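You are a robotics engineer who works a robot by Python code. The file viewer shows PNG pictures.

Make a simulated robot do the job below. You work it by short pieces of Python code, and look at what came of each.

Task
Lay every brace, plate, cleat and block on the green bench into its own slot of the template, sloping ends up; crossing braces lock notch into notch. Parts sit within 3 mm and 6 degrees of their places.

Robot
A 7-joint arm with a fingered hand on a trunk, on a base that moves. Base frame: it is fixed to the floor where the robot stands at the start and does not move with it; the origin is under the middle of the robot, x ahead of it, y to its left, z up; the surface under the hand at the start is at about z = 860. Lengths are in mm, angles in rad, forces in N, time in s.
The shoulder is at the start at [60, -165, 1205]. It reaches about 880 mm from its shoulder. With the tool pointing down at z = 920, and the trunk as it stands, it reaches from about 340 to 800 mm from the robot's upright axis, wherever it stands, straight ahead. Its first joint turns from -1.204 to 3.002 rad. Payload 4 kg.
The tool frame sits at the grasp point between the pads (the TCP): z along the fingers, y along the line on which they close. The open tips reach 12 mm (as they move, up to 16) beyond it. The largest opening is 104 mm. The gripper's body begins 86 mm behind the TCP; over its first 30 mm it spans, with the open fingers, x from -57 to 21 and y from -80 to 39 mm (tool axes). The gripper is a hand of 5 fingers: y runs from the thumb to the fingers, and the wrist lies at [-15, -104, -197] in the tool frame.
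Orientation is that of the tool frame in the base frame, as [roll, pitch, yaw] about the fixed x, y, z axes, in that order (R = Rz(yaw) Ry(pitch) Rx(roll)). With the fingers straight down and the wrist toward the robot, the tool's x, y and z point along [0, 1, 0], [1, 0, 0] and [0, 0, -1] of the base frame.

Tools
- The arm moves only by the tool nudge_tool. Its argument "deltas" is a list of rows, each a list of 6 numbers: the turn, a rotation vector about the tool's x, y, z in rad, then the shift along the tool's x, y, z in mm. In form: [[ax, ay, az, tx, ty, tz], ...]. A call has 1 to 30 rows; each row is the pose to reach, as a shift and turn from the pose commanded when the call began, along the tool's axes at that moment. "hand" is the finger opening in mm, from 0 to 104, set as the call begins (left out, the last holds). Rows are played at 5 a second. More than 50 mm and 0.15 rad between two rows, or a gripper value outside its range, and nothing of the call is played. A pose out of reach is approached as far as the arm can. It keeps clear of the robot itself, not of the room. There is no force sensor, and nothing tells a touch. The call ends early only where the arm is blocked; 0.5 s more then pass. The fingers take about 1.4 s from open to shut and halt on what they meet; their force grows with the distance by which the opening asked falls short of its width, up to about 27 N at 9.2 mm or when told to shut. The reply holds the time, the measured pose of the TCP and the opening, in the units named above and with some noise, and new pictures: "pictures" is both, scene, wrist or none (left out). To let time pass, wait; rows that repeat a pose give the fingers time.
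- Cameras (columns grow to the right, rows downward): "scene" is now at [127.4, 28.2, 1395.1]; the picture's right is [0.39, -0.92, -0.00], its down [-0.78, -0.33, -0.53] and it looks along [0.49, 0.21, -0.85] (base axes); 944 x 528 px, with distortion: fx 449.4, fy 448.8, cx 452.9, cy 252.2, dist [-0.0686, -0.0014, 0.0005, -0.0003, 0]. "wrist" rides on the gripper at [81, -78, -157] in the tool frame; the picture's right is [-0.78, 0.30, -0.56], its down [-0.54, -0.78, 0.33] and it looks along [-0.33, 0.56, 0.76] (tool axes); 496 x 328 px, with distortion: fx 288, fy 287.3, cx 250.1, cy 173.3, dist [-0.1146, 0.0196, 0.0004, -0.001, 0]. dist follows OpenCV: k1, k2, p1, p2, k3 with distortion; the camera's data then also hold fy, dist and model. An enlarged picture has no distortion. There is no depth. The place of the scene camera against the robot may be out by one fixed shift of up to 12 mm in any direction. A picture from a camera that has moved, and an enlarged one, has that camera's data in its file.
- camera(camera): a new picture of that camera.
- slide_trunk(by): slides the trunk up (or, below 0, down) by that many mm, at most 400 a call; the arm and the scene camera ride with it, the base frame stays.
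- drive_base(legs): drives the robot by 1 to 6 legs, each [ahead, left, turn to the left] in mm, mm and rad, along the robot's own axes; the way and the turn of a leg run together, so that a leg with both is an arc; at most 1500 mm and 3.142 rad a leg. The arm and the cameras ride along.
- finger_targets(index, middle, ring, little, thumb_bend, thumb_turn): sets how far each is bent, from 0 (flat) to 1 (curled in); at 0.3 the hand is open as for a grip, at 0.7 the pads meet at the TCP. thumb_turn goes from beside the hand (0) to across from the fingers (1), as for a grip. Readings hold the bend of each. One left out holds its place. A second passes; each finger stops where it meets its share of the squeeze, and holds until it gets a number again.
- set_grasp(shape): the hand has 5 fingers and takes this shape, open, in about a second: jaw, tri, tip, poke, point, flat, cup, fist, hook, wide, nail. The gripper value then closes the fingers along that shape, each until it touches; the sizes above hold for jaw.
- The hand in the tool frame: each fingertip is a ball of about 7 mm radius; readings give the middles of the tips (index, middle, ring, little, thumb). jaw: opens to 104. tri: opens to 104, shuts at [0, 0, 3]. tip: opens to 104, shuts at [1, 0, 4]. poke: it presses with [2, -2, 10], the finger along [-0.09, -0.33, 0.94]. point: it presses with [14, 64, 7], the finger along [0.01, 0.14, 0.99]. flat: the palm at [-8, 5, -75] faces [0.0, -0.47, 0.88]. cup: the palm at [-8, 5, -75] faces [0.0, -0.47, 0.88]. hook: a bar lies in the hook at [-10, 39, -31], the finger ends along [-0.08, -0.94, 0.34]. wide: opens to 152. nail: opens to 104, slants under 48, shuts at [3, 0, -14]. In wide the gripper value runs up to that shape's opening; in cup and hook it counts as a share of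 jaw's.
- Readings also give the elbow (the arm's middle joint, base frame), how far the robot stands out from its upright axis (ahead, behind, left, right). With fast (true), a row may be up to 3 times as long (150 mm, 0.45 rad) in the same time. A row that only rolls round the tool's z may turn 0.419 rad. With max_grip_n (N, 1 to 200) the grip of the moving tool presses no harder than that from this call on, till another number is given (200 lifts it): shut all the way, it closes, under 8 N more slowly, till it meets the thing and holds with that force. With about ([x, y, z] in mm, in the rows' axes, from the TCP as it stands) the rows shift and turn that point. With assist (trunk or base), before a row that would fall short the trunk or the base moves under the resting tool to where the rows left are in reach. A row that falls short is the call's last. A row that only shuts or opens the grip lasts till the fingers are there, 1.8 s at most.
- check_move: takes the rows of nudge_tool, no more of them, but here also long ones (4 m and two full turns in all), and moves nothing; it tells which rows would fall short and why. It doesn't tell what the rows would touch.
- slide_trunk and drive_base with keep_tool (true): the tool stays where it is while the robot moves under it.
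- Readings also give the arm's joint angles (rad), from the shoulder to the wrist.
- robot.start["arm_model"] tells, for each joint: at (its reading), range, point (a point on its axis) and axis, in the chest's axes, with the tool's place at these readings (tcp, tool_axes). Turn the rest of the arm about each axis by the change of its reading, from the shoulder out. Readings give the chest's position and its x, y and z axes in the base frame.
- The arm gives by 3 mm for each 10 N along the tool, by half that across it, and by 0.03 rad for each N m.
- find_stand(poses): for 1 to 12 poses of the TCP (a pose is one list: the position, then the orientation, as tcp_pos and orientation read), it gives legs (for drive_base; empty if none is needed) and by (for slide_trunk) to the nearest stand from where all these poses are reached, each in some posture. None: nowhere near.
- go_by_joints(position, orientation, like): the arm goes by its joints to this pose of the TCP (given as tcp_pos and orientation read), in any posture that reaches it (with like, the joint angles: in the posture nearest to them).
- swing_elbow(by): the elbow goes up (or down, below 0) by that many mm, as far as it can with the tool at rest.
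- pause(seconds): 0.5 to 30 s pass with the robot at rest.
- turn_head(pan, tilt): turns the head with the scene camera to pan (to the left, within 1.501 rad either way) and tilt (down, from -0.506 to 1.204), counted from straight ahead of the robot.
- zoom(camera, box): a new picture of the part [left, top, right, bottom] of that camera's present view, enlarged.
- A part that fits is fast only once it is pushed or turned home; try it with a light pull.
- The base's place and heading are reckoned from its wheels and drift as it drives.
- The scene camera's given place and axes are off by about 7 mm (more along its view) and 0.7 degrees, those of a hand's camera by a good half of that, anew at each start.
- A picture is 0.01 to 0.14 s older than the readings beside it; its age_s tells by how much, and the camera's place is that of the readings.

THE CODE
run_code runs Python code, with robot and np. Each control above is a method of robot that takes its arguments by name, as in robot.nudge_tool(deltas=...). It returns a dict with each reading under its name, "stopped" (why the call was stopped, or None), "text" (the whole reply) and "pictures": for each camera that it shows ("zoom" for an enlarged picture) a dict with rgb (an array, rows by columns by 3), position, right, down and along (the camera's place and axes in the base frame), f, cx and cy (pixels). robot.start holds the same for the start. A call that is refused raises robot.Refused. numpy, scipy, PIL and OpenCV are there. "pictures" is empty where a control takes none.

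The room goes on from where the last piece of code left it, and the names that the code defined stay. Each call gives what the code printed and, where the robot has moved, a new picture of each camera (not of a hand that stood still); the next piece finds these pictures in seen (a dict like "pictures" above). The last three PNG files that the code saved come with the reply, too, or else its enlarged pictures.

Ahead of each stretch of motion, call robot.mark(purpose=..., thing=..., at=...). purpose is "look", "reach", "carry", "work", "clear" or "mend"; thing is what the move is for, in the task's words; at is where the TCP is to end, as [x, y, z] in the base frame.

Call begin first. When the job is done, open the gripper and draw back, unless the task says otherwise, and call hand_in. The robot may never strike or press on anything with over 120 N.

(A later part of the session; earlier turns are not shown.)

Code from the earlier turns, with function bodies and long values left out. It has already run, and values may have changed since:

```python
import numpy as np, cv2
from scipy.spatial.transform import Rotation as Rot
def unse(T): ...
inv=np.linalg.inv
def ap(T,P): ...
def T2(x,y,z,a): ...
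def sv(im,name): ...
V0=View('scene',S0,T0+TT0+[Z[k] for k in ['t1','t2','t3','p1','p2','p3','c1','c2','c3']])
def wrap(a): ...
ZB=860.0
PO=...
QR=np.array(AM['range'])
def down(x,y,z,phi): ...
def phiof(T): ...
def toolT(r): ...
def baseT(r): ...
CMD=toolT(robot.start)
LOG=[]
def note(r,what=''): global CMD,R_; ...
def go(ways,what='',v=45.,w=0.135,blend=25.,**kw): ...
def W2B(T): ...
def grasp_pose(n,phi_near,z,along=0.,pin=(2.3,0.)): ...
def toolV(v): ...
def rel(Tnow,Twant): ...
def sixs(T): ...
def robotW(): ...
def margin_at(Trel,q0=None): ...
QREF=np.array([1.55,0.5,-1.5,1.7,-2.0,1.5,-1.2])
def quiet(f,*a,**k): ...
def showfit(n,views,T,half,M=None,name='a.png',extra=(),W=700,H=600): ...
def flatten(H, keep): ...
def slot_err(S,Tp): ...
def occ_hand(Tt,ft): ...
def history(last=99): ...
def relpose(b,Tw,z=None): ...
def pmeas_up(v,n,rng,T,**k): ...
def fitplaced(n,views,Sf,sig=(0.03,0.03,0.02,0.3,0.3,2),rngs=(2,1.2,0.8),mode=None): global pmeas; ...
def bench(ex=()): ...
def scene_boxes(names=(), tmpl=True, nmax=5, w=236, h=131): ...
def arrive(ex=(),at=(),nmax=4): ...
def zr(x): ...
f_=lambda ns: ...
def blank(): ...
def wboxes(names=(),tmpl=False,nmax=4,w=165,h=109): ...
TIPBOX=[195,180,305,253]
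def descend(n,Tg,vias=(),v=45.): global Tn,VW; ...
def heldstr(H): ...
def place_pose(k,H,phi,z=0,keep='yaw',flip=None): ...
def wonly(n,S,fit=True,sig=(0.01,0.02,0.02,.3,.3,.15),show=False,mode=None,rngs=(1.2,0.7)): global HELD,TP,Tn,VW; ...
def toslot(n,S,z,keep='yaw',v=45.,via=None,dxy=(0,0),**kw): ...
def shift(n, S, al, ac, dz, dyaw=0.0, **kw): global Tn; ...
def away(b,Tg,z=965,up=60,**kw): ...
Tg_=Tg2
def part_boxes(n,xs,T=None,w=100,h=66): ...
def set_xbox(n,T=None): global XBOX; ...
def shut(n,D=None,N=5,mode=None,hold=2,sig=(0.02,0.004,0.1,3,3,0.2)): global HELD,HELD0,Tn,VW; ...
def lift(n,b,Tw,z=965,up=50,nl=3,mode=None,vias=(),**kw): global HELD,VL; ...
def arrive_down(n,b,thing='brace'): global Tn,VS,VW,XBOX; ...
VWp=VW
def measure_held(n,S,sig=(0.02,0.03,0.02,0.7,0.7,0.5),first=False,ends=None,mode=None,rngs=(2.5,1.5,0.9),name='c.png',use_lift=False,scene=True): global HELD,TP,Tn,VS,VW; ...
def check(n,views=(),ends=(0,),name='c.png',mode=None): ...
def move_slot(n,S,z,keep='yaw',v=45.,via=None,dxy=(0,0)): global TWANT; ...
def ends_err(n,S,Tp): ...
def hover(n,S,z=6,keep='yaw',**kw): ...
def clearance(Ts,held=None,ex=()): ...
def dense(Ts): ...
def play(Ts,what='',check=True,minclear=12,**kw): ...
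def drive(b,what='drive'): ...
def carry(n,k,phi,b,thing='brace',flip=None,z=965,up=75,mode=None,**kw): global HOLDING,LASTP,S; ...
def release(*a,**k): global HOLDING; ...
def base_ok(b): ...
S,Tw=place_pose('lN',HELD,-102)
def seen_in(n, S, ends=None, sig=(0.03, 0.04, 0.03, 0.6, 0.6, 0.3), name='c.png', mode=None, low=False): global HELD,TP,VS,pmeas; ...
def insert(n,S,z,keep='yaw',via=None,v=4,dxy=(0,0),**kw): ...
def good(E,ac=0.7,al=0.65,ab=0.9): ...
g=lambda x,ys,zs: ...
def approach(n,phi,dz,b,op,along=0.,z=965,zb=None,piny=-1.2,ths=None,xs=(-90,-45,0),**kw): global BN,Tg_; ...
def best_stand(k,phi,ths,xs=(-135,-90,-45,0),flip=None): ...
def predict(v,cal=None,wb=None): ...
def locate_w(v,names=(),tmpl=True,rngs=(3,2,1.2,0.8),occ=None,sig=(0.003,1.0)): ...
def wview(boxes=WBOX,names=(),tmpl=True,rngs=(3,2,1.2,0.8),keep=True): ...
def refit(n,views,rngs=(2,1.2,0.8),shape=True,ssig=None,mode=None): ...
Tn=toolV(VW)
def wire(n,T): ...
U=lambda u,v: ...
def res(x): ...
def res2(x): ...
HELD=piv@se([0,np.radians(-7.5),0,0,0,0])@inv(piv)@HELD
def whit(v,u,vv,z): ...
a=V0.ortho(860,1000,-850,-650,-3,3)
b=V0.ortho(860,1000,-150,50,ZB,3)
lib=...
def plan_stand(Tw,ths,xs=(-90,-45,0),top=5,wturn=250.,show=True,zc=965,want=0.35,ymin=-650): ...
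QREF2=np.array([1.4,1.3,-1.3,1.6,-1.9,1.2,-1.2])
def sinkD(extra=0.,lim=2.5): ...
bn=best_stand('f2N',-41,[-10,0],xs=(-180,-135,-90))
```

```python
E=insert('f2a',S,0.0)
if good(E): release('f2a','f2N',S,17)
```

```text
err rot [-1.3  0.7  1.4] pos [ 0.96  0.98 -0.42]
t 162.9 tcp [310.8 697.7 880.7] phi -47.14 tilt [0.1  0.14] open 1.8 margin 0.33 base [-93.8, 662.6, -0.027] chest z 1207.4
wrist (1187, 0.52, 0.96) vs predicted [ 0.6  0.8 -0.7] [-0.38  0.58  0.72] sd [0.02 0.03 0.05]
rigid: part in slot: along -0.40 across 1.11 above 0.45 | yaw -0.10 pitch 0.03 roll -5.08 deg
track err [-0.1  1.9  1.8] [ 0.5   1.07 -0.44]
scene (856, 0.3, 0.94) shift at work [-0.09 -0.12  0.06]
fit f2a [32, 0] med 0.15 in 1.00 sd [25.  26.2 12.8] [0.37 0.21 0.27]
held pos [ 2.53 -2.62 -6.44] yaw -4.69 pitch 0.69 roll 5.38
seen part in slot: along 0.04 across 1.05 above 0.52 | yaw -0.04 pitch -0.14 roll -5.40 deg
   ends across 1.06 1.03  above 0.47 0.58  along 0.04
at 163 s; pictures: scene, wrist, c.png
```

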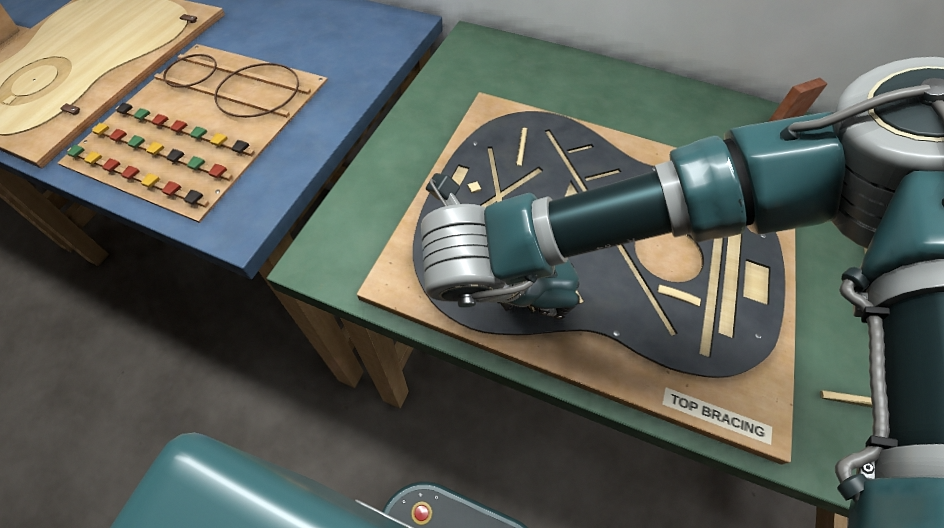

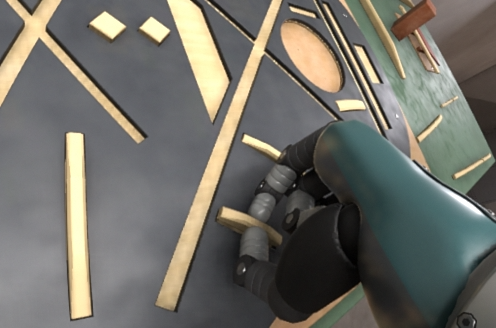

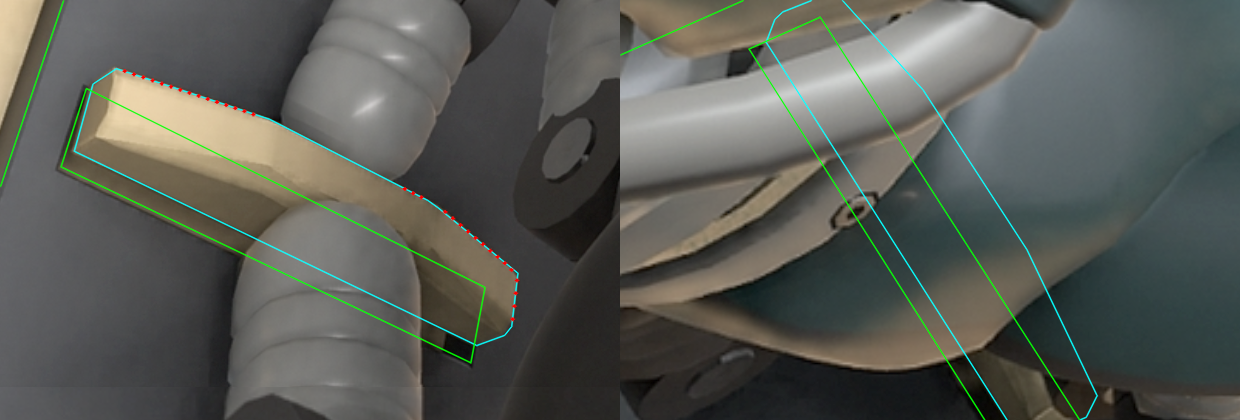

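```python
lib=r'''
def insert(n,S,z,keep='yaw',via=None,v=4,gain=0.7,**kw):
    d=unse(inv(S)@Tn@flatten(HELD,keep));h=d[5]-z;yb=(inv(S)@Tn)[:2,1]*-0.2
    dxy=np.clip(d[3:5]*(1-gain),-0.4,0.4)+yb
    move_slot(n,S,z,keep,v=v,via=via or min(h*0.55,4),dxy=dxy);wonly(n,S,fit=False);e=unse(inv(TWANT)@Tn);print('track err',(e[:3]*1000).round(1),e[3:]);return seen_in(n,S,**kw)
'''
open('lib29.py','w').write(lib);exec(lib)
shift('f2a',S,0,-1.1,0.2,fit=False);E=seen_in('f2a',S,sig=(0.02,0.03,0.03,.2,.5,.2))
if good(E,ab=1.1): release('f2a','f2N',S,17)
```

```text
err rot [ 0. -0. -0.] pos [0.62 0.09 0.2 ]
t 163.3 tcp [310.5 698.8 880.7] phi -47.14 tilt [0.1  0.14] open 1.8 margin 0.32 base [-93.8, 662.6, -0.027] chest z 1207.3
wrist (1184, 0.53, 0.95) vs predicted [ 0.  -0.1  1.3] [-1.11  0.89  0.7 ] sd [0.02 0.03 0.05]
rigid: part in slot: along 0.68 across -0.19 above 0.21 | yaw -0.12 pitch -0.12 roll -5.40 deg
scene (868, 0.3, 0.93) shift at work [-0.2  -0.11  0.06]
fit f2a [32, 0] med 0.13 in 1.00 sd [18.1 16.7  9.2] [0.18 0.15 0.18]
held pos [ 2.53 -2.62 -6.45] yaw -5.08 pitch 0.33 roll 5.57
seen part in slot: along 0.69 across -0.19 above 0.21 | yaw 0.29 pitch 0.28 roll -5.55 deg
   ends across -0.30 -0.08  above 0.32 0.09  along 0.69
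at 163 s; pictures: scene, wrist, c.png
```

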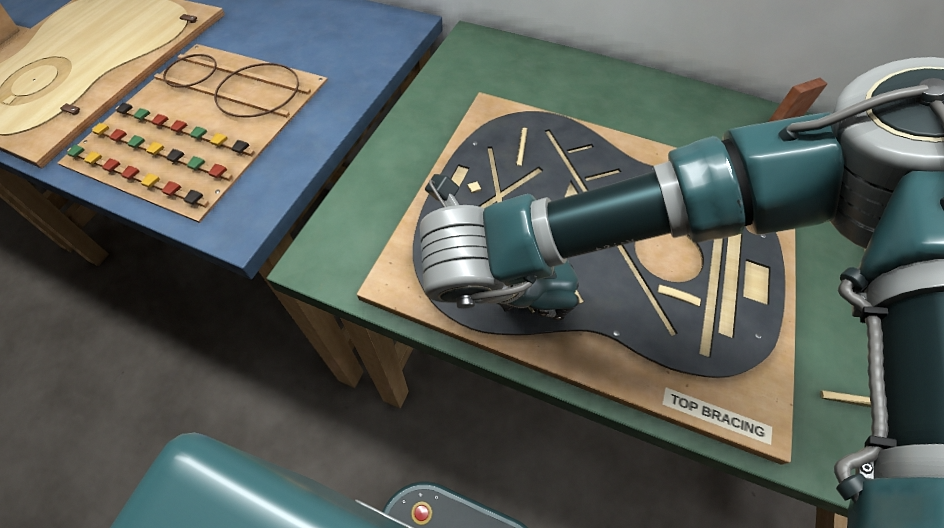

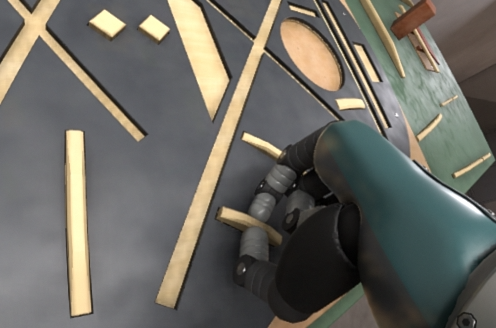

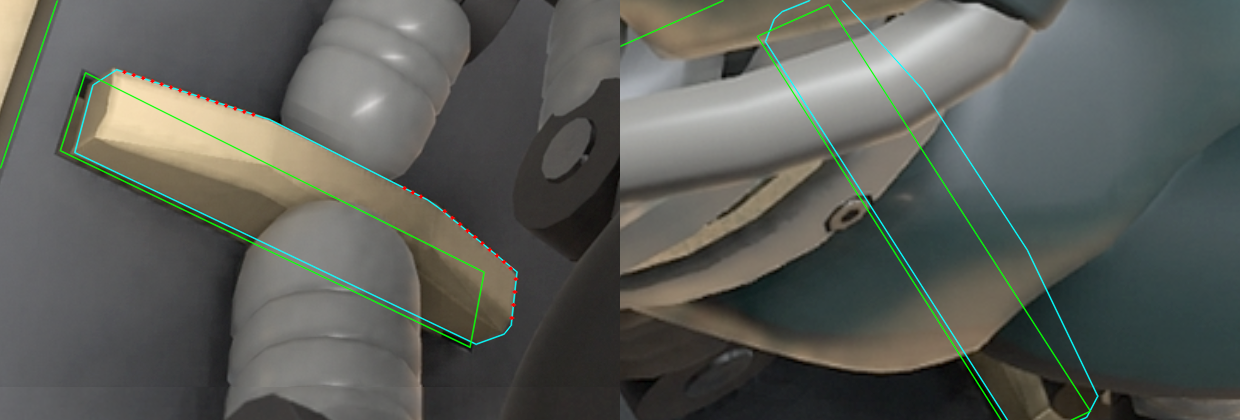

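```python
release('f2a','f2N',S,17)
for n,ph,ths in [('f2b',45,[35,45,55,65]),('sha',2,[25,35,45,55])]:
    print(n);plan_stand(grasp_pose(n,ph,852),ths,xs=(0,25),top=4,wturn=150,want=0.45)
```

```text
err rot [ 0. -0. -0.] pos [-0.08 -0.21 -0.1 ]
t 164.8 tcp [310.3 698.9 880.8] phi -47.14 tilt [0.1  0.14] open 16.6 margin 0.32 base [-93.8, 662.6, -0.027] chest z 1207.4
wrist (1176, 0.55, 0.96) vs predicted [ 0.1 -0.1  1.3] [-1.18  0.83  0.61] sd [0.02 0.03 0.05]
fit f2a [49] med 0.19 in 1.00 sd [19.7 11.9  4. ] [0.22 0.17 0.36]
f2a part in slot: along 0.19 across -0.29 above -0.06 | yaw -0.09 pitch -0.38 roll 2.02 deg
f2b
sha
1110 [25.   58.26] 35 [ 610.14 -610.34  -33.22] 0.29
1320 [25.   58.26] 25 [ 706.86 -495.12  -23.22] 0.2
1345 [0.   8.26] 35 [ 659.3  -583.73  -33.22] 0.21
at 165 s; pictures: scene, wrist, b.png
```

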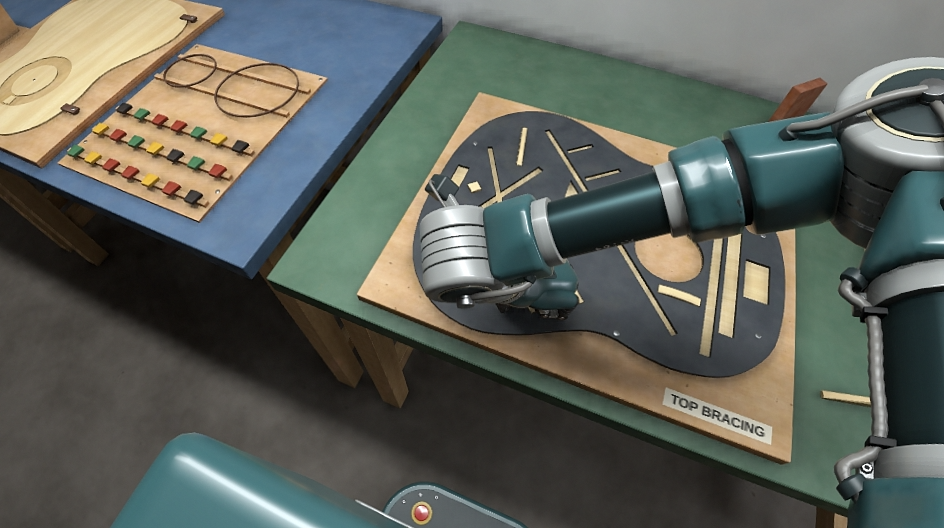

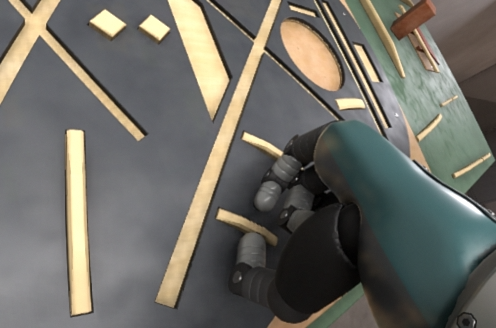

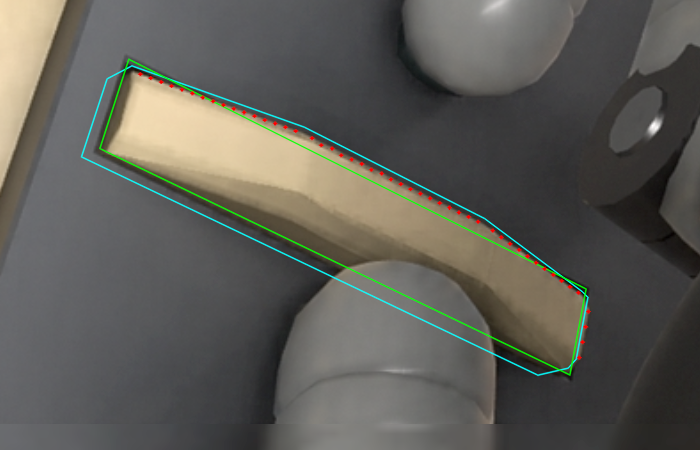

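```python
for n,ph in [('f2b',45),('sha',2)]:
    Tw=grasp_pose(n,ph,852);Tb=W2B(Tw)
    print(n,robot.find_stand(poses=[list(map(float,np.r_[Tb[:3,3],Rot.from_matrix(Tb[:3,:3]).as_euler('xyz')]))])['text'])
    out=[]
    for th in (15,30,45,60):
        for bx in (25,50):
            for by in np.arange(-400,251,50):
                b=np.array([bx,by,np.radians(th)])
                if not base_ok(b): continue
                Tr=inv(T2(bx,by,0,b[2]))@Tw;best=-1
                for q0 in (QREF,QREF2,np.array([1.4,0.9,-1.2,0.9,-1.6,0.9,-1.0])):
                    m,q=margin_at(Tr,q0)
                    if m>best: best=m;qb=q
                if best>0: out.append((round(best,2),th,bx,int(by),Tr[:2,3].round(),qb))
    out.sort(key=lambda a:-a[0])
    for bx in (25,50):
        for o in [o for o in out if o[2]==bx][:4]: print(o)
```

```text
f2b legs: [[300.0, -525.0, 0.0]]
by: -100.0
sha legs: [[300.0, -450.0, 0.0]]
by: -100.0
(np.float64(0.49), 60, 25, 0, array([ 345., -782.]), array([ 0.78,  1.58, -1.42,  0.99, -1.59,  0.47, -2.51]))
(np.float64(0.35), 45, 25, 50, array([ 501., -701.]), array([ 1.13,  1.32, -1.55,  0.88, -1.7 ,  0.59, -2.65]))
(np.float64(0.28), 30, 25, 50, array([ 665., -548.]), array([ 1.27,  0.93, -1.59,  0.71, -1.75,  0.65, -2.72]))
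(np.float64(0.23), 60, 25, 50, array([ 302., -807.]), array([ 0.96,  1.62, -1.7 ,  0.92, -1.3 ,  0.4 , -2.78]))
(np.float64(0.51), 45, 50, 50, array([ 483., -684.]), array([ 1.12,  1.4 , -1.56,  1.06, -1.82,  0.58, -2.49]))
(np.float64(0.44), 60, 50, 50, array([ 290., -785.]), array([ 0.94,  1.7 , -1.69,  1.09, -1.5 ,  0.37, -2.56]))
(np.float64(0.39), 60, 50, -400, array([ 679., -560.]), array([ 1.31,  0.71, -1.67,  0.43, -1.96,  0.85, -2.14]))
(np.float64(0.31), 45, 50, 100, array([ 448., -719.]), array([ 1.06,  1.45, -1.54,  0.99, -1.64,  0.53, -2.69]))
at 165 s; pictures: scene, wrist
```

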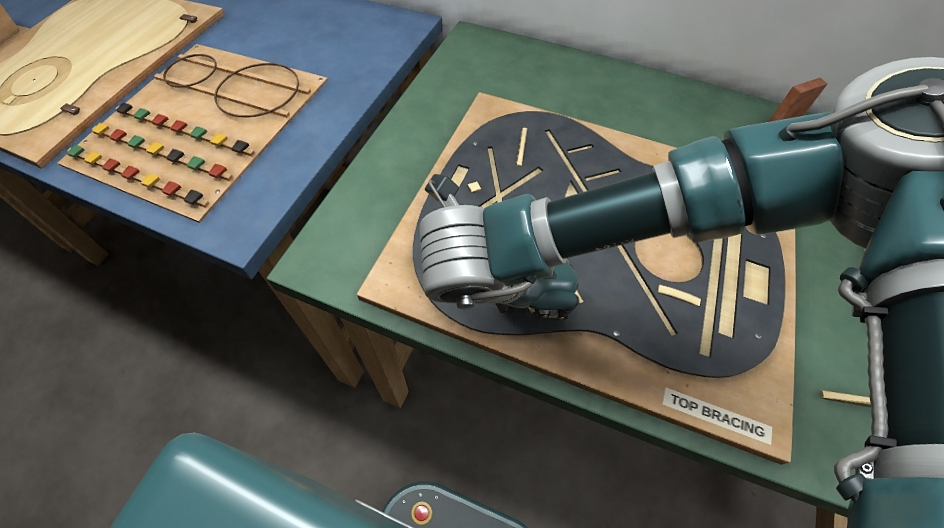

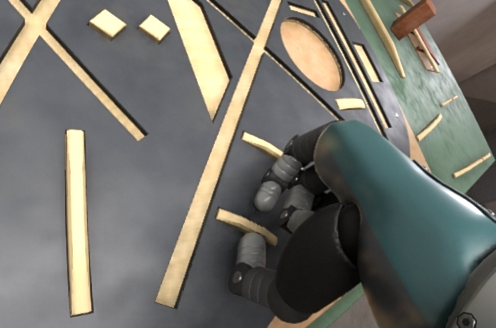

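```python
def flipq(q): q=np.array(q,float).copy();q[4]+=np.pi;q[5]*=-1;q[6]+=np.pi;return q
QF=flipq([1.5,0.6,-1.4,1.6,-1.9,1.3,-2.2])
for ph in [-90,-45,0,45,90,120]:
    print('phi',ph)
    for x in [780,700,600,500,400]:
        row=[]
        for y in [250,100,-50,-200,-350]:
            Tr=down(x,y,865,np.radians(ph));q0=QF.copy();q0[6]=1.3-np.radians(ph)*0.9
            m,q=margin_at(Tr,np.clip(q0,QR[:,0]+.1,QR[:,1]-.1));row.append('%.2f(%+.1f)'%(m,q[5]) if m>0 else '    --    ')
        print('  ',x,' '.join(row))
Tw=grasp_pose('f2b',45,852)
for th in (0,15,30,45,60):
    for by in (-350,-300,-50,0,50,100):
        b=np.array([25,by,np.radians(th)])
        if not base_ok(b): continue
        Tr=inv(T2(25,by,0,b[2]))@Tw;m,q=margin_at(Tr,flipq([1.2,1.1,-1.5,0.9,-1.7,0.6,-3.2]))
        if m>0: print(th,by,Tr[:2,3],round(m,2),q)
```

```text
phi -90
   780     --         --         --         --         --    
   700     --         --         --     0.39(-1.6) 0.52(-1.5)
   600     --         --     0.25(-1.8) 0.30(-1.7) 0.38(-1.6)
   500     --     0.10(-1.8) 0.07(-1.7) 0.24(-1.8) 0.29(-1.7)
   400     --         --         --     0.01(-1.8) 0.22(-1.8)
phi -45
   780     --         --         --     0.44(-1.1) 0.09(-0.9)
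   700     --     0.02(-1.3) 0.56(-1.4) 0.67(-1.3) 0.85(-1.2)
   600     --     0.34(-1.6) 0.41(-1.6) 0.52(-1.5) 0.74(-1.3)
   500     --     0.29(-1.7) 0.30(-1.7) 0.39(-1.6) 0.56(-1.3)
   400     --     0.23(-1.8) 0.20(-1.8) 0.17(-1.8) 0.25(-1.3)
phi 0
   780     --         --     0.56(-0.9) 0.67(-0.8)     --    
   700     --     0.43(-1.1) 0.82(-1.0) 1.10(-0.9) 1.03(-0.8)
   600 0.14(-1.3) 0.60(-1.3) 0.81(-1.2) 0.79(-1.0) 0.96(-0.8)
   500 0.22(-1.5) 0.53(-1.5) 0.46(-1.4) 0.43(-1.1) 0.61(-0.7)
   400 0.19(-1.7) 0.35(-1.7) 0.17(-1.6) 0.12(-1.1) 0.33(-0.6)
phi 45
   780     --         --         --         --         --    
   700     --     0.50(-0.8) 0.83(-0.9) 0.92(-0.9) 0.42(-1.1)
   600 0.30(-0.9) 0.73(-0.9) 0.95(-0.9) 1.02(-0.8) 1.04(-0.9)
   500 0.42(-1.1) 0.71(-1.0) 0.56(-0.9) 0.63(-0.7) 0.90(-0.7)
   400 0.43(-1.2) 0.40(-1.2) 0.23(-1.0) 0.31(-0.6) 0.60(-0.6)
phi 90
   780     --         --         --         --         --    
   700     --         --         --         --         --    
   600 0.13(-1.1) 0.61(-1.1) 0.81(-1.2) 0.67(-1.3) 0.45(-1.6)
   500 0.40(-1.0) 0.80(-1.0) 0.86(-1.1) 0.83(-1.2) 0.64(-1.4)
   400 0.48(-1.0) 0.60(-1.0) 0.48(-1.0) 0.58(-1.0) 0.72(-1.2)
phi 120
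   780     --         --         --         --         --    
   700     --         --         --         --         --    
   600     --     0.37(-1.5) 0.48(-1.5) 0.36(-1.7)     --    
   500 0.23(-1.3) 0.67(-1.3) 0.64(-1.4) 0.53(-1.5) 0.35(-1.7)
   400 0.39(-1.1) 0.81(-1.2) 0.67(-1.2) 0.66(-1.3) 0.49(-1.5)
30 50 [ 677.49 -469.5 ] 0.53 [ 1.11  0.81 -1.05  0.56  1.7  -0.89 -0.77]
30 100 [ 652.49 -512.8 ] 0.45 [ 1.1   0.85 -0.99  0.48  1.75 -0.94 -0.91]
45 50 [ 532.89 -628.85] 0.74 [ 0.83  1.22 -0.97  0.78  1.92 -0.8  -0.74]
45 100 [ 497.53 -664.21] 0.66 [ 0.75  1.25 -0.87  0.69  2.   -0.85 -0.89]
60 0 [ 395.27 -720.34] 0.4 [ 0.64  1.53 -1.22  0.89  2.47 -0.58 -0.85]
60 50 [ 351.97 -745.34] 0.11 [ 0.69  1.57 -1.4   0.83  2.75 -0.63 -1.08]
at 165 s; pictures: none, as the robot has not moved
```

```python
Tg_=grasp_pose('f2b',45,ZB-6.7+1.0,pin=(2.8,-1.2));BN=np.array([20,60,np.radians(40)])
go([CMD@T2(0,0,-130,0)],'away',hand=17)
Tr=down(600,-330,1040,np.radians(6));m,q=margin_at(Tr,flipq([1.4,0.9,-1.2,1.4,-1.8,0.9,-2.6]));print(m,q)
robot.mark(purpose='reach',thing='brace',at=zr(W2B(Tg_)[:3,3]))
Tb=baseT(R_)@Tr
try:
    r=note(robot.go_by_joints(position=zr(Tb[:3,3]),orientation=[float(a) for a in Rot.from_matrix(Tb[:3,:3]).as_euler('xyz')],like=[float(a) for a in q]),'joints');print(r['text'])
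    check('f2a',[VWp])
except robot.Refused as e: print('refused',e)
```

```text
err rot [ 0. -0. -0.] pos [-1.02  0.26  1.4 ]
t 166.5 tcp [ 309.5  697.7 1009.4] phi -47.14 tilt [0.1  0.14] open 16.6 margin 0.23 base [-93.8, 662.6, -0.027] chest z 1207.9
0.8623394812296057 [ 1.37  1.19 -1.24  1.65  1.29 -1.12  0.37]
time: 171.9
tcp_pos: [496.9, 315.7, 1040.2]
orientation: [3.139, -0.005, 1.648]
opening: 16.6
shape: nail
bend: [0.72, 0.93, 0.95, 0.96, 0.5, 1.0]
fingertips: [[3.0, 16.1, -12.7], [-8.3, -2.8, -46.6], [-24.6, -6.8, -55.0], [-36.6, -8.2, -61.8], [3.1, -15.9, -14.9]]
joint angles: [1.337, 1.199, -1.187, 1.665, 1.276, -1.131, 0.374]
elbow: [94.0, 186.1, 1182.0]
trunk travel left (down, up): [-703.0, 207.0]
robot x, y, heading: [-93.8, 662.6, -0.027]
stands out: [655.0, 240.0, 240.0, 549.0]
chest position: [-88.7, 661.0, 1210.0]
chest axes: [[0.9997, -0.0247, -0.0022], [0.0247, 0.9997, 0.0037], [0.0021, -0.0037, 1.0]]
head pan, tilt: [0.401, 1.007]
scene (1868, 0.22, 0.96) shift at work [ 0.03 -0.01  0.03]
fit f2a [48, 50] med 0.24 in 1.00 sd [17.2 14.7  5.1] [0.15 0.13 0.23]
f2a part in slot: along 0.20 across -0.25 above -0.18 | yaw -0.02 pitch -0.37 roll 1.47 deg
at 172 s; pictures: scene, wrist, c.png
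```

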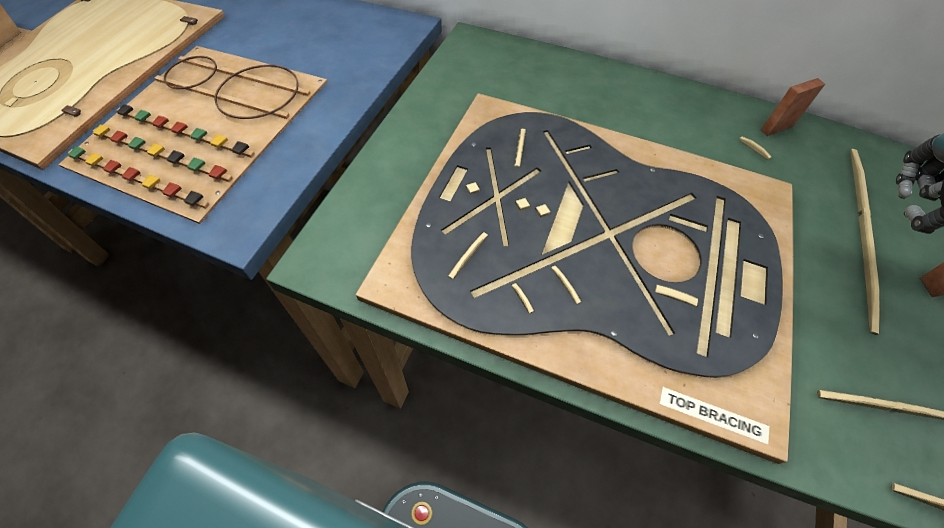

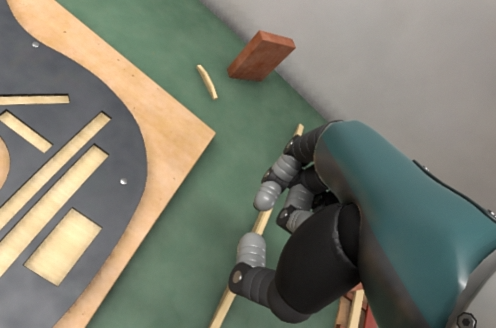

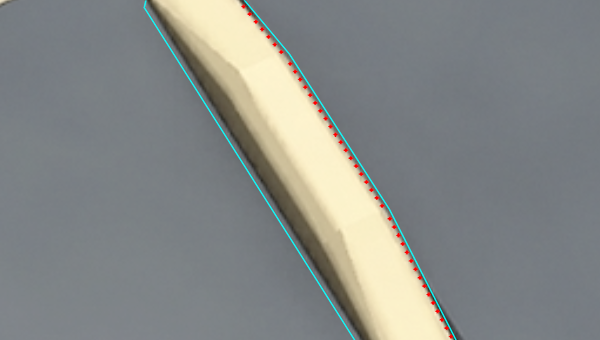

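```python
QREF=flipq([1.5,0.6,-1.4,1.6,-1.9,1.3,-2.4]);QREF2=np.array([1.1,1.2,-1.1,1.2,1.6,-0.9,0.])
def wallgap(Ts):
    P=np.array([[2,57,-45],[-58,42,-55],[-10,42,-55],[24,40,-100],[-57,40,-100]],float)
    return round(938-max(ap(T,P)[:,0].max() for T in Ts),1)
XBOX=[];drive(BN);VS=arrive();print(robotW())
VW=wview(wboxes(bench(),True,nmax=3),bench());Tn=toolV(VW)
up=Tg_@T2(0,0,-55,0);print('wall gap',wallgap([Tg_]))
go([rel(Tn,T2(-25,15,75,0)@up),rel(Tn,up)],'over f2b')
VW=wview(wboxes(bench(),nmax=3),bench(),tmpl=False);Tn=toolV(VW);print(sixs(inv(up)@Tn),R_['joint angles'])
showfit('f2b',[VW],PO['f2b'],60,W=600,H=380)
```

```text
t 176.7 tcp [ 684.6  180.9 1040.3] phi 45.56 tilt [-0.06  0.27] open 16.6 margin 0.85 base [10.1, 61.3, 0.689] chest z 1211.1
want [20.  60.   0.7] odo [24.06 65.17  0.71]
coarse [ 5. -2. -7.] 16588
scene (2121, 0.16, 0.98) shift at work [-1.25 -0.3   0.09]
[24.94 64.44  0.71]
wrist (343, 0.35, 1.0) vs predicted [ 0.5 -0.8  0.4] [-0.48 -0.72 -0.7 ] sd [0.32 0.41 0.45]
wall gap 19.5
err rot [-0.3  5.6 -2.5] pos [-0.53 -1.34  1.03]
t 179.0 tcp [831.9 -36.2 908.2] phi 45.10 tilt [-0.38  0.43] open 16.6 margin 0.82 base [10.3, 61.2, 0.689] chest z 1208.0
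wrist (133, 0.11, 1.0) vs predicted [ 0.2 -0.9 -1.1] [-0.16 -1.07  0.66] sd [0.15 0.2  0.35]
rot(deg) [-0.11  0.36 -0.2 ] pos [-0.38 -0.8   1.97] [1.101, 1.22, -1.171, 0.857, 1.861, -0.881, -0.644]
at 179 s; pictures: scene, wrist, a.png
```

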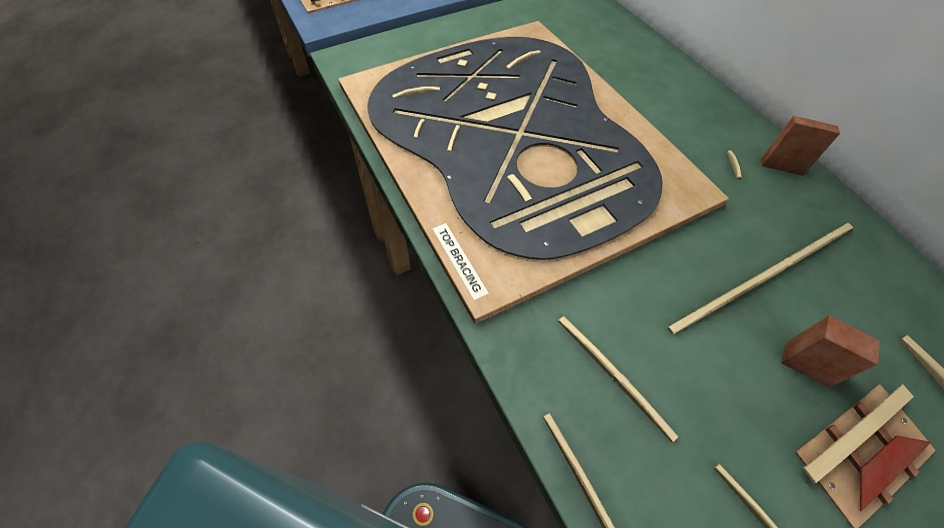

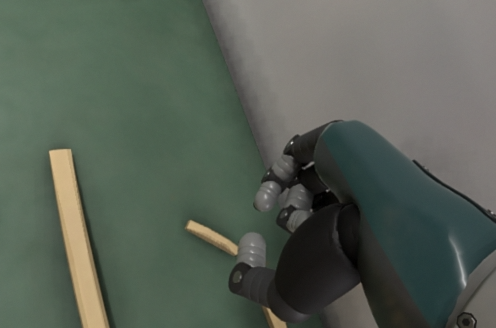

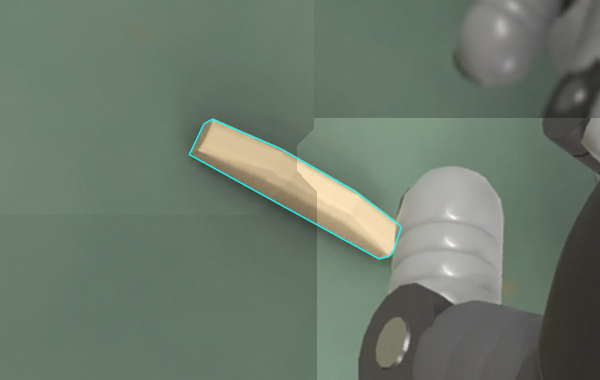

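```python
descend('f2b',Tg_)
d=inv(Tn)@Tg_
if abs(d[:3,3]).max()<2.2:
    shut('f2b',sinkD() if abs(d[2,3])>0.6 else None,hold=2)
    bn=best_stand('f2F',41,[30,40],xs=(-45,0))
    if carry('f2b','f2F',41,bn):
        drive(bn);measure_held('f2b',S,first=True)
        E=hover('f2b',S,4)
```

```text
err rot [-4.  -3.8  7.5] pos [ 0.62  1.18 -0.73]
t 180.8 tcp [832.4 -34.  855.9] phi 44.47 tilt [0.11 0.1 ] open 16.6 margin 0.75 base [10.3, 61.2, 0.689] chest z 1208.0
wrist (122, 0.16, 1.0) vs predicted [-0.4 -0.8 -1.7] [ 0.67 -0.27  0.72] sd [0.09 0.13 0.24]
tool vs target rot(deg) [-0.3  -0.15  0.34] pos [ 1.37  0.93 -0.09] tips [3.0, 16.1, -12.7] [3.1, -15.9, -14.9]
err rot [-0.  0. -0.] pos [ 0.36  0.21 -1.  ]
t 183.1 tcp [832.3 -33.6 856.9] phi 44.47 tilt [0.11 0.1 ] open 3.4 margin 0.75 base [10.3, 61.2, 0.689] chest z 1208.0
wrist (87, 0.08, 1.0) vs predicted [-0.3 -0.8 -0.5] [ 0.85 -1.6   0.28] sd [0.31 0.42 0.47]
fit f2b [69] med 0.21 in 1.00 sd [14.   3.6  2.9] [0.12 0.11 0.18]
moved rot(deg) [0.05 0.01 0.35] pos [-0.5  -0.31  0.01]
held pos [ 1.97 -1.94 -4.75] yaw -0.66 pitch -0.17 roll 0.27 tips [4.1, 7.1, -13.9] [3.1, -10.5, -15.4]
153 [  0.   214.23] 40 [788.31  -8.77   0.34] 0.41
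203 [  0.   264.23] 40 [756.18 -47.07   0.34] 0.66
place phi 40.340342060946526
err rot [-3.6 -3.  -9.3] pos [ 1.76 -0.57  4.1 ]
t 187.7 tcp [622.8 556.6 960.9] phi 40.35 tilt [0.27 0.  ] open 2.9 margin 0.48 base [10.2, 61.2, 0.689] chest z 1209.4
fit f2b [33] med 0.34 in 0.97 sd [24.7 34.4 13.4] [0.42 0.21 0.3 ]
held pos [ 1.82 -2.19 -4.73] yaw -0.40 pitch 0.89 roll -0.85
tip gap 16.4
Traceback (most recent call last):
  File "code96", line 8, in <module>
    drive(bn);measure_held('f2b',S,first=True)
    ~~~~~^^^^
RuntimeError: drive unsafe True {'neck': 309, 'tail': 193} 25 629
at 188 s; pictures: scene, wrist, a.png, b.png
```

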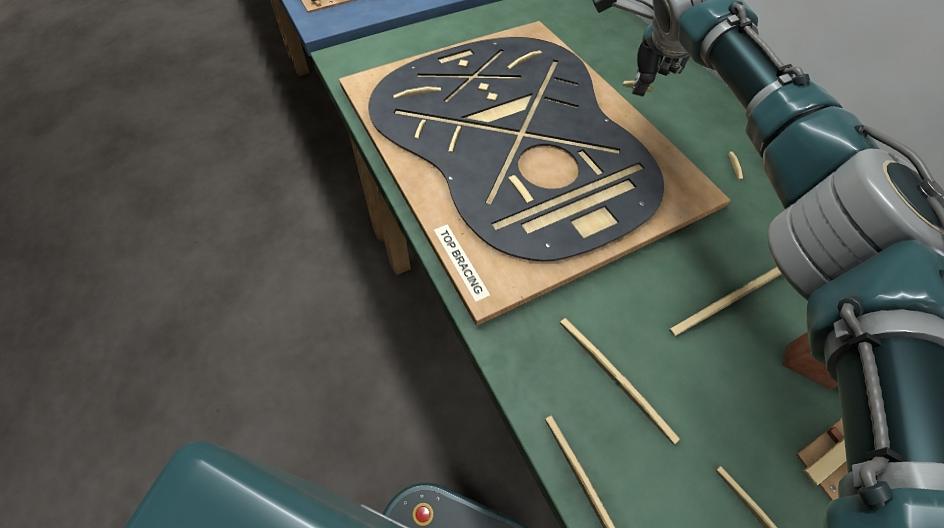

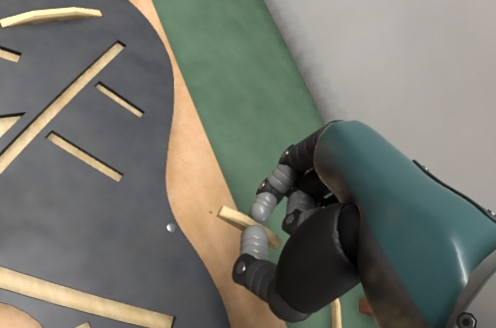

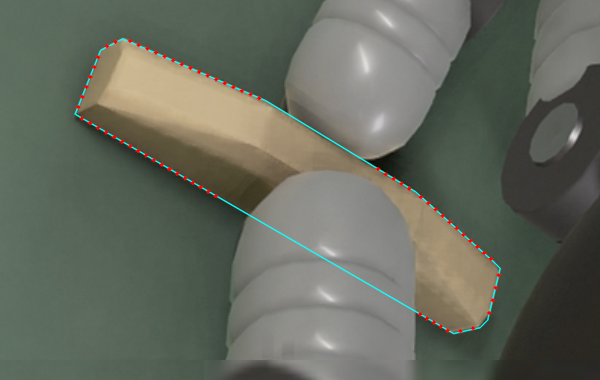

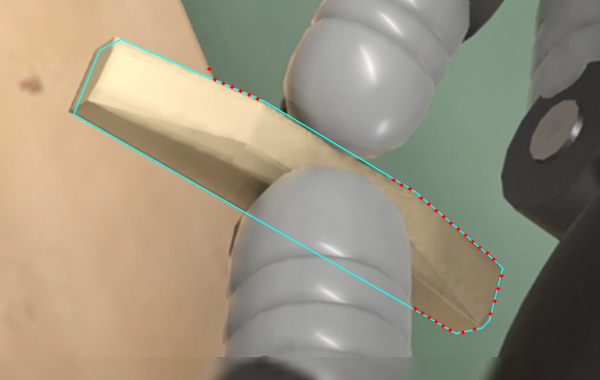

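```python
XMAX=33
drive(np.array([0,260,np.radians(40)]));measure_held('f2b',S,first=True)
E=hover('f2b',S,4)
```

```text
t 189.8 tcp [604.4 746.  961.6] phi 39.55 tilt [-0.04 -0.18] open 2.9 margin 0.47 base [-12.4, 251.6, 0.681] chest z 1209.7
want [  0.  260.    0.7] odo [ -0.79 254.33   0.7 ]
coarse [1. 1. 0.] 13095
scene (1421, 0.15, 0.99) shift at work [-1.56 -0.43 -0.03]
wrist (214, 0.2, 1.0) vs predicted [ 0.6 -0.5 -1.1] [-0.55 -0.19  0.77] sd [0.14 0.13 0.09]
fit f2b [65, 56] med 0.29 in 0.88 sd [14.1  5.3  4.1] [0.07 0.08 0.09]
held pos [ 1.44 -1.58 -3.44] yaw 0.77 pitch 3.47 roll -0.64
part in slot: along -38.29 across 28.23 above 78.32 | yaw -1.11 pitch -3.69 roll 0.59 deg
err rot [-0.7 -0.8  0.9] pos [-0.46  1.13  1.14]
t 191.1 tcp [608.3 699.  886.1] phi 40.63 tilt [-0.06  0.02] open 2.9 margin 0.64 base [-12.4, 252.0, 0.681] chest z 1208.7
scene (1450, 0.28, 0.99) shift at work [-0.15  0.02 -0.01]
wrist (189, 0.22, 1.0) vs predicted [ 0.7  0.5 -1. ] [-1.37 -1.3   0.47] sd [0.04 0.06 0.16]
fit f2b [63, 33] med 0.39 in 1.00 sd [8.9 7.7 4.5] [0.07 0.08 0.13]
held pos [ 1.42 -1.65 -3.51] yaw 0.75 pitch 4.22 roll -0.42
part in slot: along 0.45 across -0.29 above 3.05 | yaw -0.08 pitch -4.34 roll 0.48 deg
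   ends across -0.25 -0.32  above 1.31 4.78  along 0.45
at 191 s; pictures: scene, wrist, c.png
```

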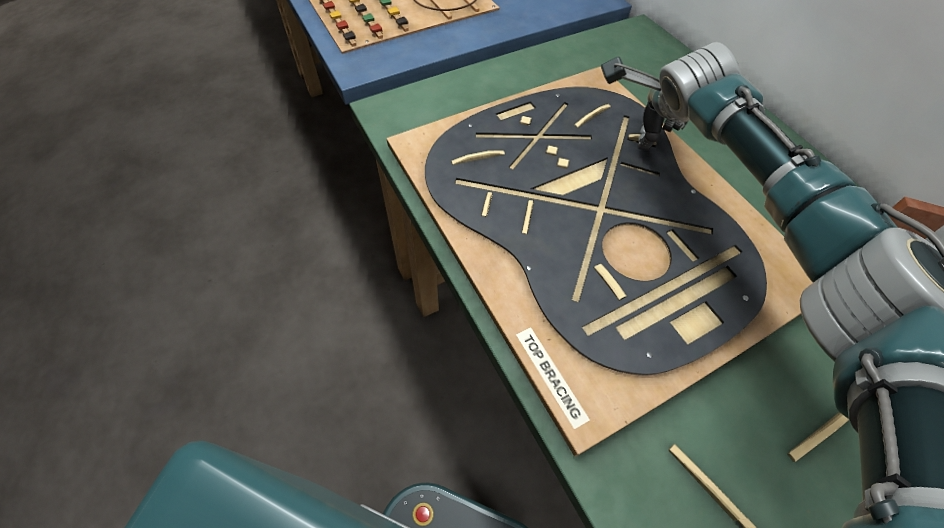

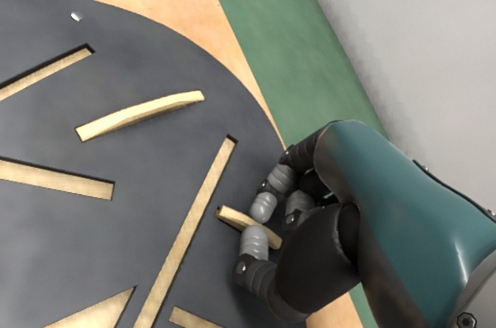

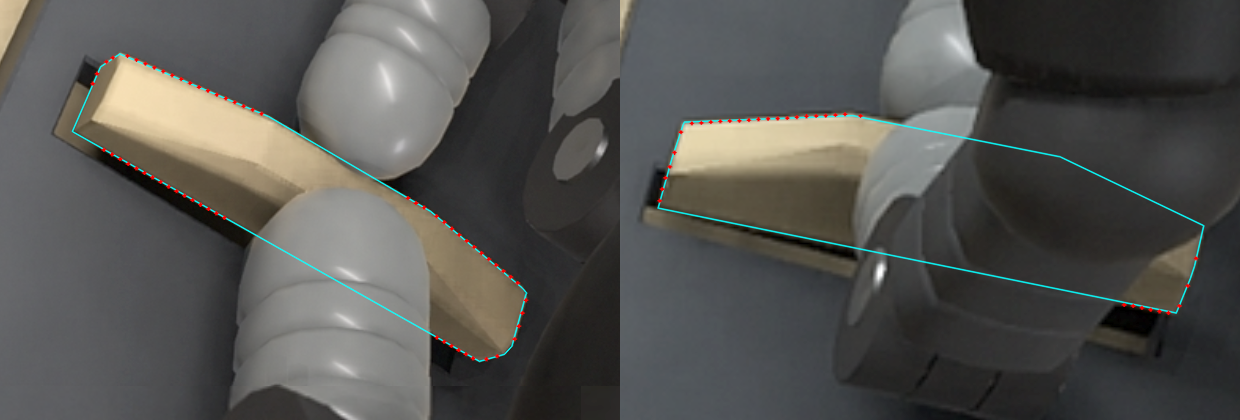

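```python
E=insert('f2b',S,-2.0)
if good(E,ac=0.8,al=0.75): release('f2b','f2F',S,17)
```

```text
err rot [-0.1 -2.1  1.6] pos [ 0.4  -0.55 -0.65]
t 192.0 tcp [607.4 699.2 881.7] phi 40.63 tilt [-0.06  0.02] open 2.9 margin 0.64 base [-12.4, 251.9, 0.681] chest z 1208.7
wrist (187, 0.22, 0.99) vs predicted [1.8 1.1 0.3] [-0.05 -2.16  0.22] sd [0.04 0.07 0.18]
rigid: part in slot: along 0.19 across -0.25 above -1.22 | yaw -0.08 pitch -4.30 roll 0.49 deg
track err [-0.4 -1.5  1.7] [-0.06  0.04 -0.79]
scene (1447, 0.29, 0.99) shift at work [-0.04 -0.01  0.11]
fit f2b [35, 19] med 0.23 in 1.00 sd [22.4 14.4  7.3] [0.18 0.15 0.17]
held pos [ 1.43 -1.66 -3.65] yaw 0.94 pitch 4.65 roll -0.70
seen part in slot: along 0.17 across -0.26 above -1.08 | yaw -0.26 pitch -4.72 roll 0.79 deg
   ends across -0.15 -0.38  above -2.97 0.82  along 0.17
err rot [0. 0. 0.] pos [-0.14  0.01 -0.  ]
t 193.5 tcp [607.5 699.1 881.7] phi 40.63 tilt [-0.06  0.02] open 17.6 margin 0.64 base [-12.4, 251.9, 0.681] chest z 1208.7
wrist (189, 0.33, 1.0) vs predicted [0.7 0.7 0.1] [ 0.02 -2.14  0.18] sd [0.04 0.06 0.18]
fit f2b [47] med 0.14 in 1.00 sd [20.8 11.3  4.2] [0.21 0.18 0.34]
f2b part in slot: along 0.05 across -0.08 above -0.39 | yaw -0.03 pitch -0.11 roll 1.28 deg
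at 194 s; pictures: scene, wrist, c.png, b.png
```

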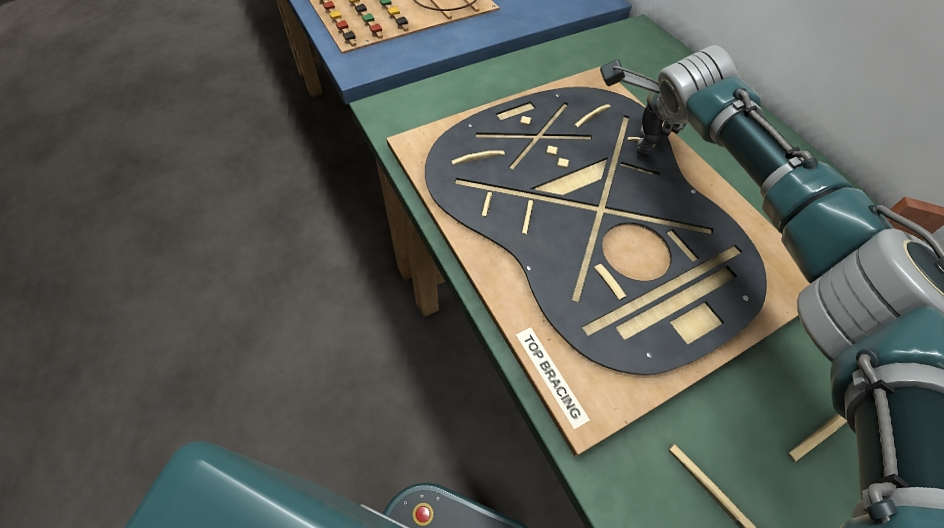

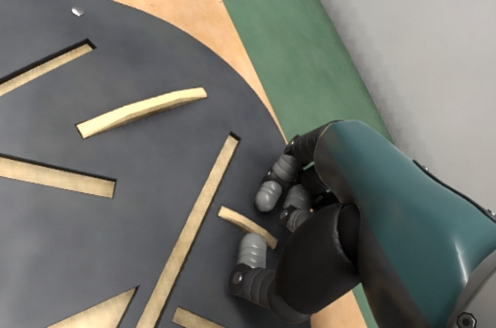

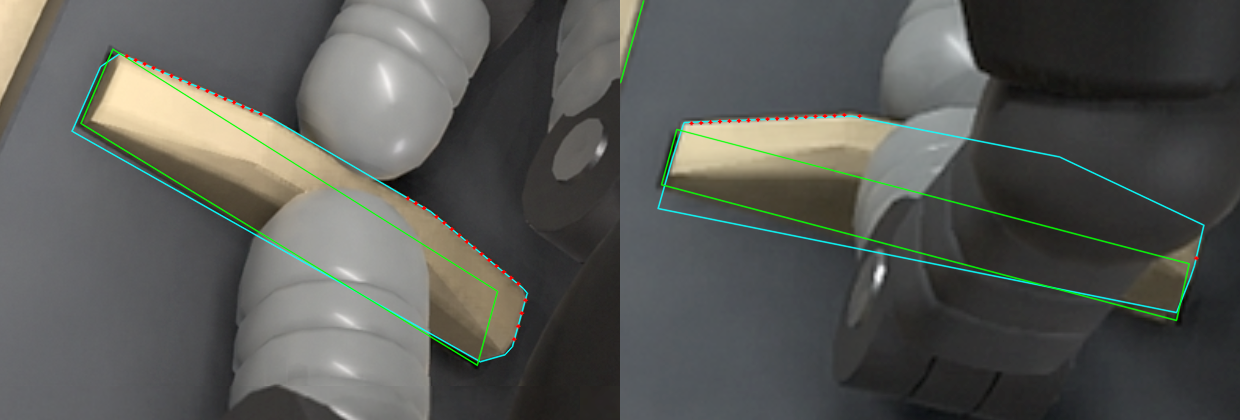

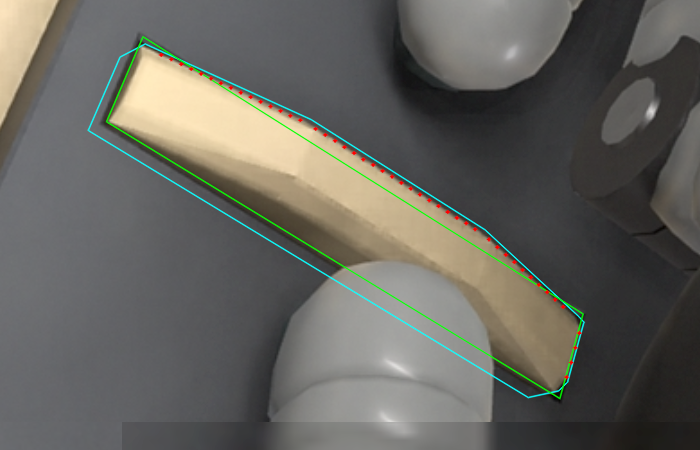

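```python
BN=np.array([20,55,np.radians(40)]);Tg_=grasp_pose('sha',2,ZB-6.9,pin=(2.8,1.3))
print(margin_at(inv(T2(BN[0],BN[1],0,BN[2]))@Tg_,QREF2),'wall gap',wallgap([Tg_]))
robot.mark(purpose='reach',thing='brace',at=zr(W2B(Tg_)[:3,3]))
away(BN,T2(-110,0,0,0)@Tg_,z=975,up=85,hand=19)
check('f2b',[VWp])
XBOX=[];drive(BN);VS=arrive();print(robotW())
VW=wview(wboxes(bench(),True,nmax=3),bench());Tn=toolV(VW)
up=T2(-22,0,40,0)@Tg_
go([rel(Tn,T2(-15,0,45,0)@up),rel(Tn,up)],'over sha')
VW=wview(wboxes(bench(),nmax=3)+[TIPBOX],bench(),tmpl=False);Tn=toolV(VW);print(sixs(inv(up)@Tn),R_['joint angles'])
showfit('sha',[VW],PO['sha'],60,W=600,H=380)
```

```text
(np.float64(0.7649175987817312), array([ 0.95,  1.16, -1.12,  0.8 ,  1.25, -0.71,  0.4 ])) wall gap 7.5
err rot [ 0.6  7.  -2.4] pos [-0.61  0.73  0.6 ]
t 197.4 tcp [729.3  91.3 974.4] phi 0.93 tilt [-0.04  0.4 ] open 19.3 margin 0.92 base [-12.4, 251.9, 0.681] chest z 1206.1
scene (1767, 0.21, 0.97) shift at work [-0.12 -0.13  0.28]
fit f2b [48, 56] med 0.38 in 1.00 sd [18.8  8.6  5.3] [0.13 0.12 0.11]
f2b part in slot: along -0.09 across -0.31 above -0.12 | yaw 0.02 pitch 0.00 roll 0.31 deg
t 199.7 tcp [ 748.4 -109.1  972.9] phi 0.87 tilt [-0.04  0.4 ] open 19.3 margin 0.92 base [5.7, 56.0, 0.679] chest z 1207.1
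want [20.  55.   0.7] odo [20.8  59.38  0.7 ]
coarse [ 0.  0. -3.] 16561
scene (2110, 0.16, 0.99) shift at work [-0.94 -1.01  0.03]
[20.16 58.2   0.7 ]
wrist (228, 0.21, 0.99) vs predicted [-0.1 -0.1 -0.2] [ 0.36 -0.58  0.72] sd [0.42 0.17 0.35]
err rot [ 3.5  2.6 -2.5] pos [-0.86 -1.51  0.48]
t 201.2 tcp [ 834.6 -112.1  893.8] phi 0.87 tilt [-0.09  0.23] open 19.3 margin 1.05 base [5.8, 55.6, 0.681] chest z 1207.1
wrist (65, 0.47, 1.0) vs predicted [ 0.2 -0.1  1.1] [-0.34  0.36  1.61] sd [0.26 0.24 0.4 ]
rot(deg) [ 0.07  0.1  -0.13] pos [-0.38 -0.39  0.62] [1.056, 1.333, -1.25, 1.086, 1.211, -0.777, 0.572]
at 201 s; pictures: scene, wrist, c.png, a.png
```

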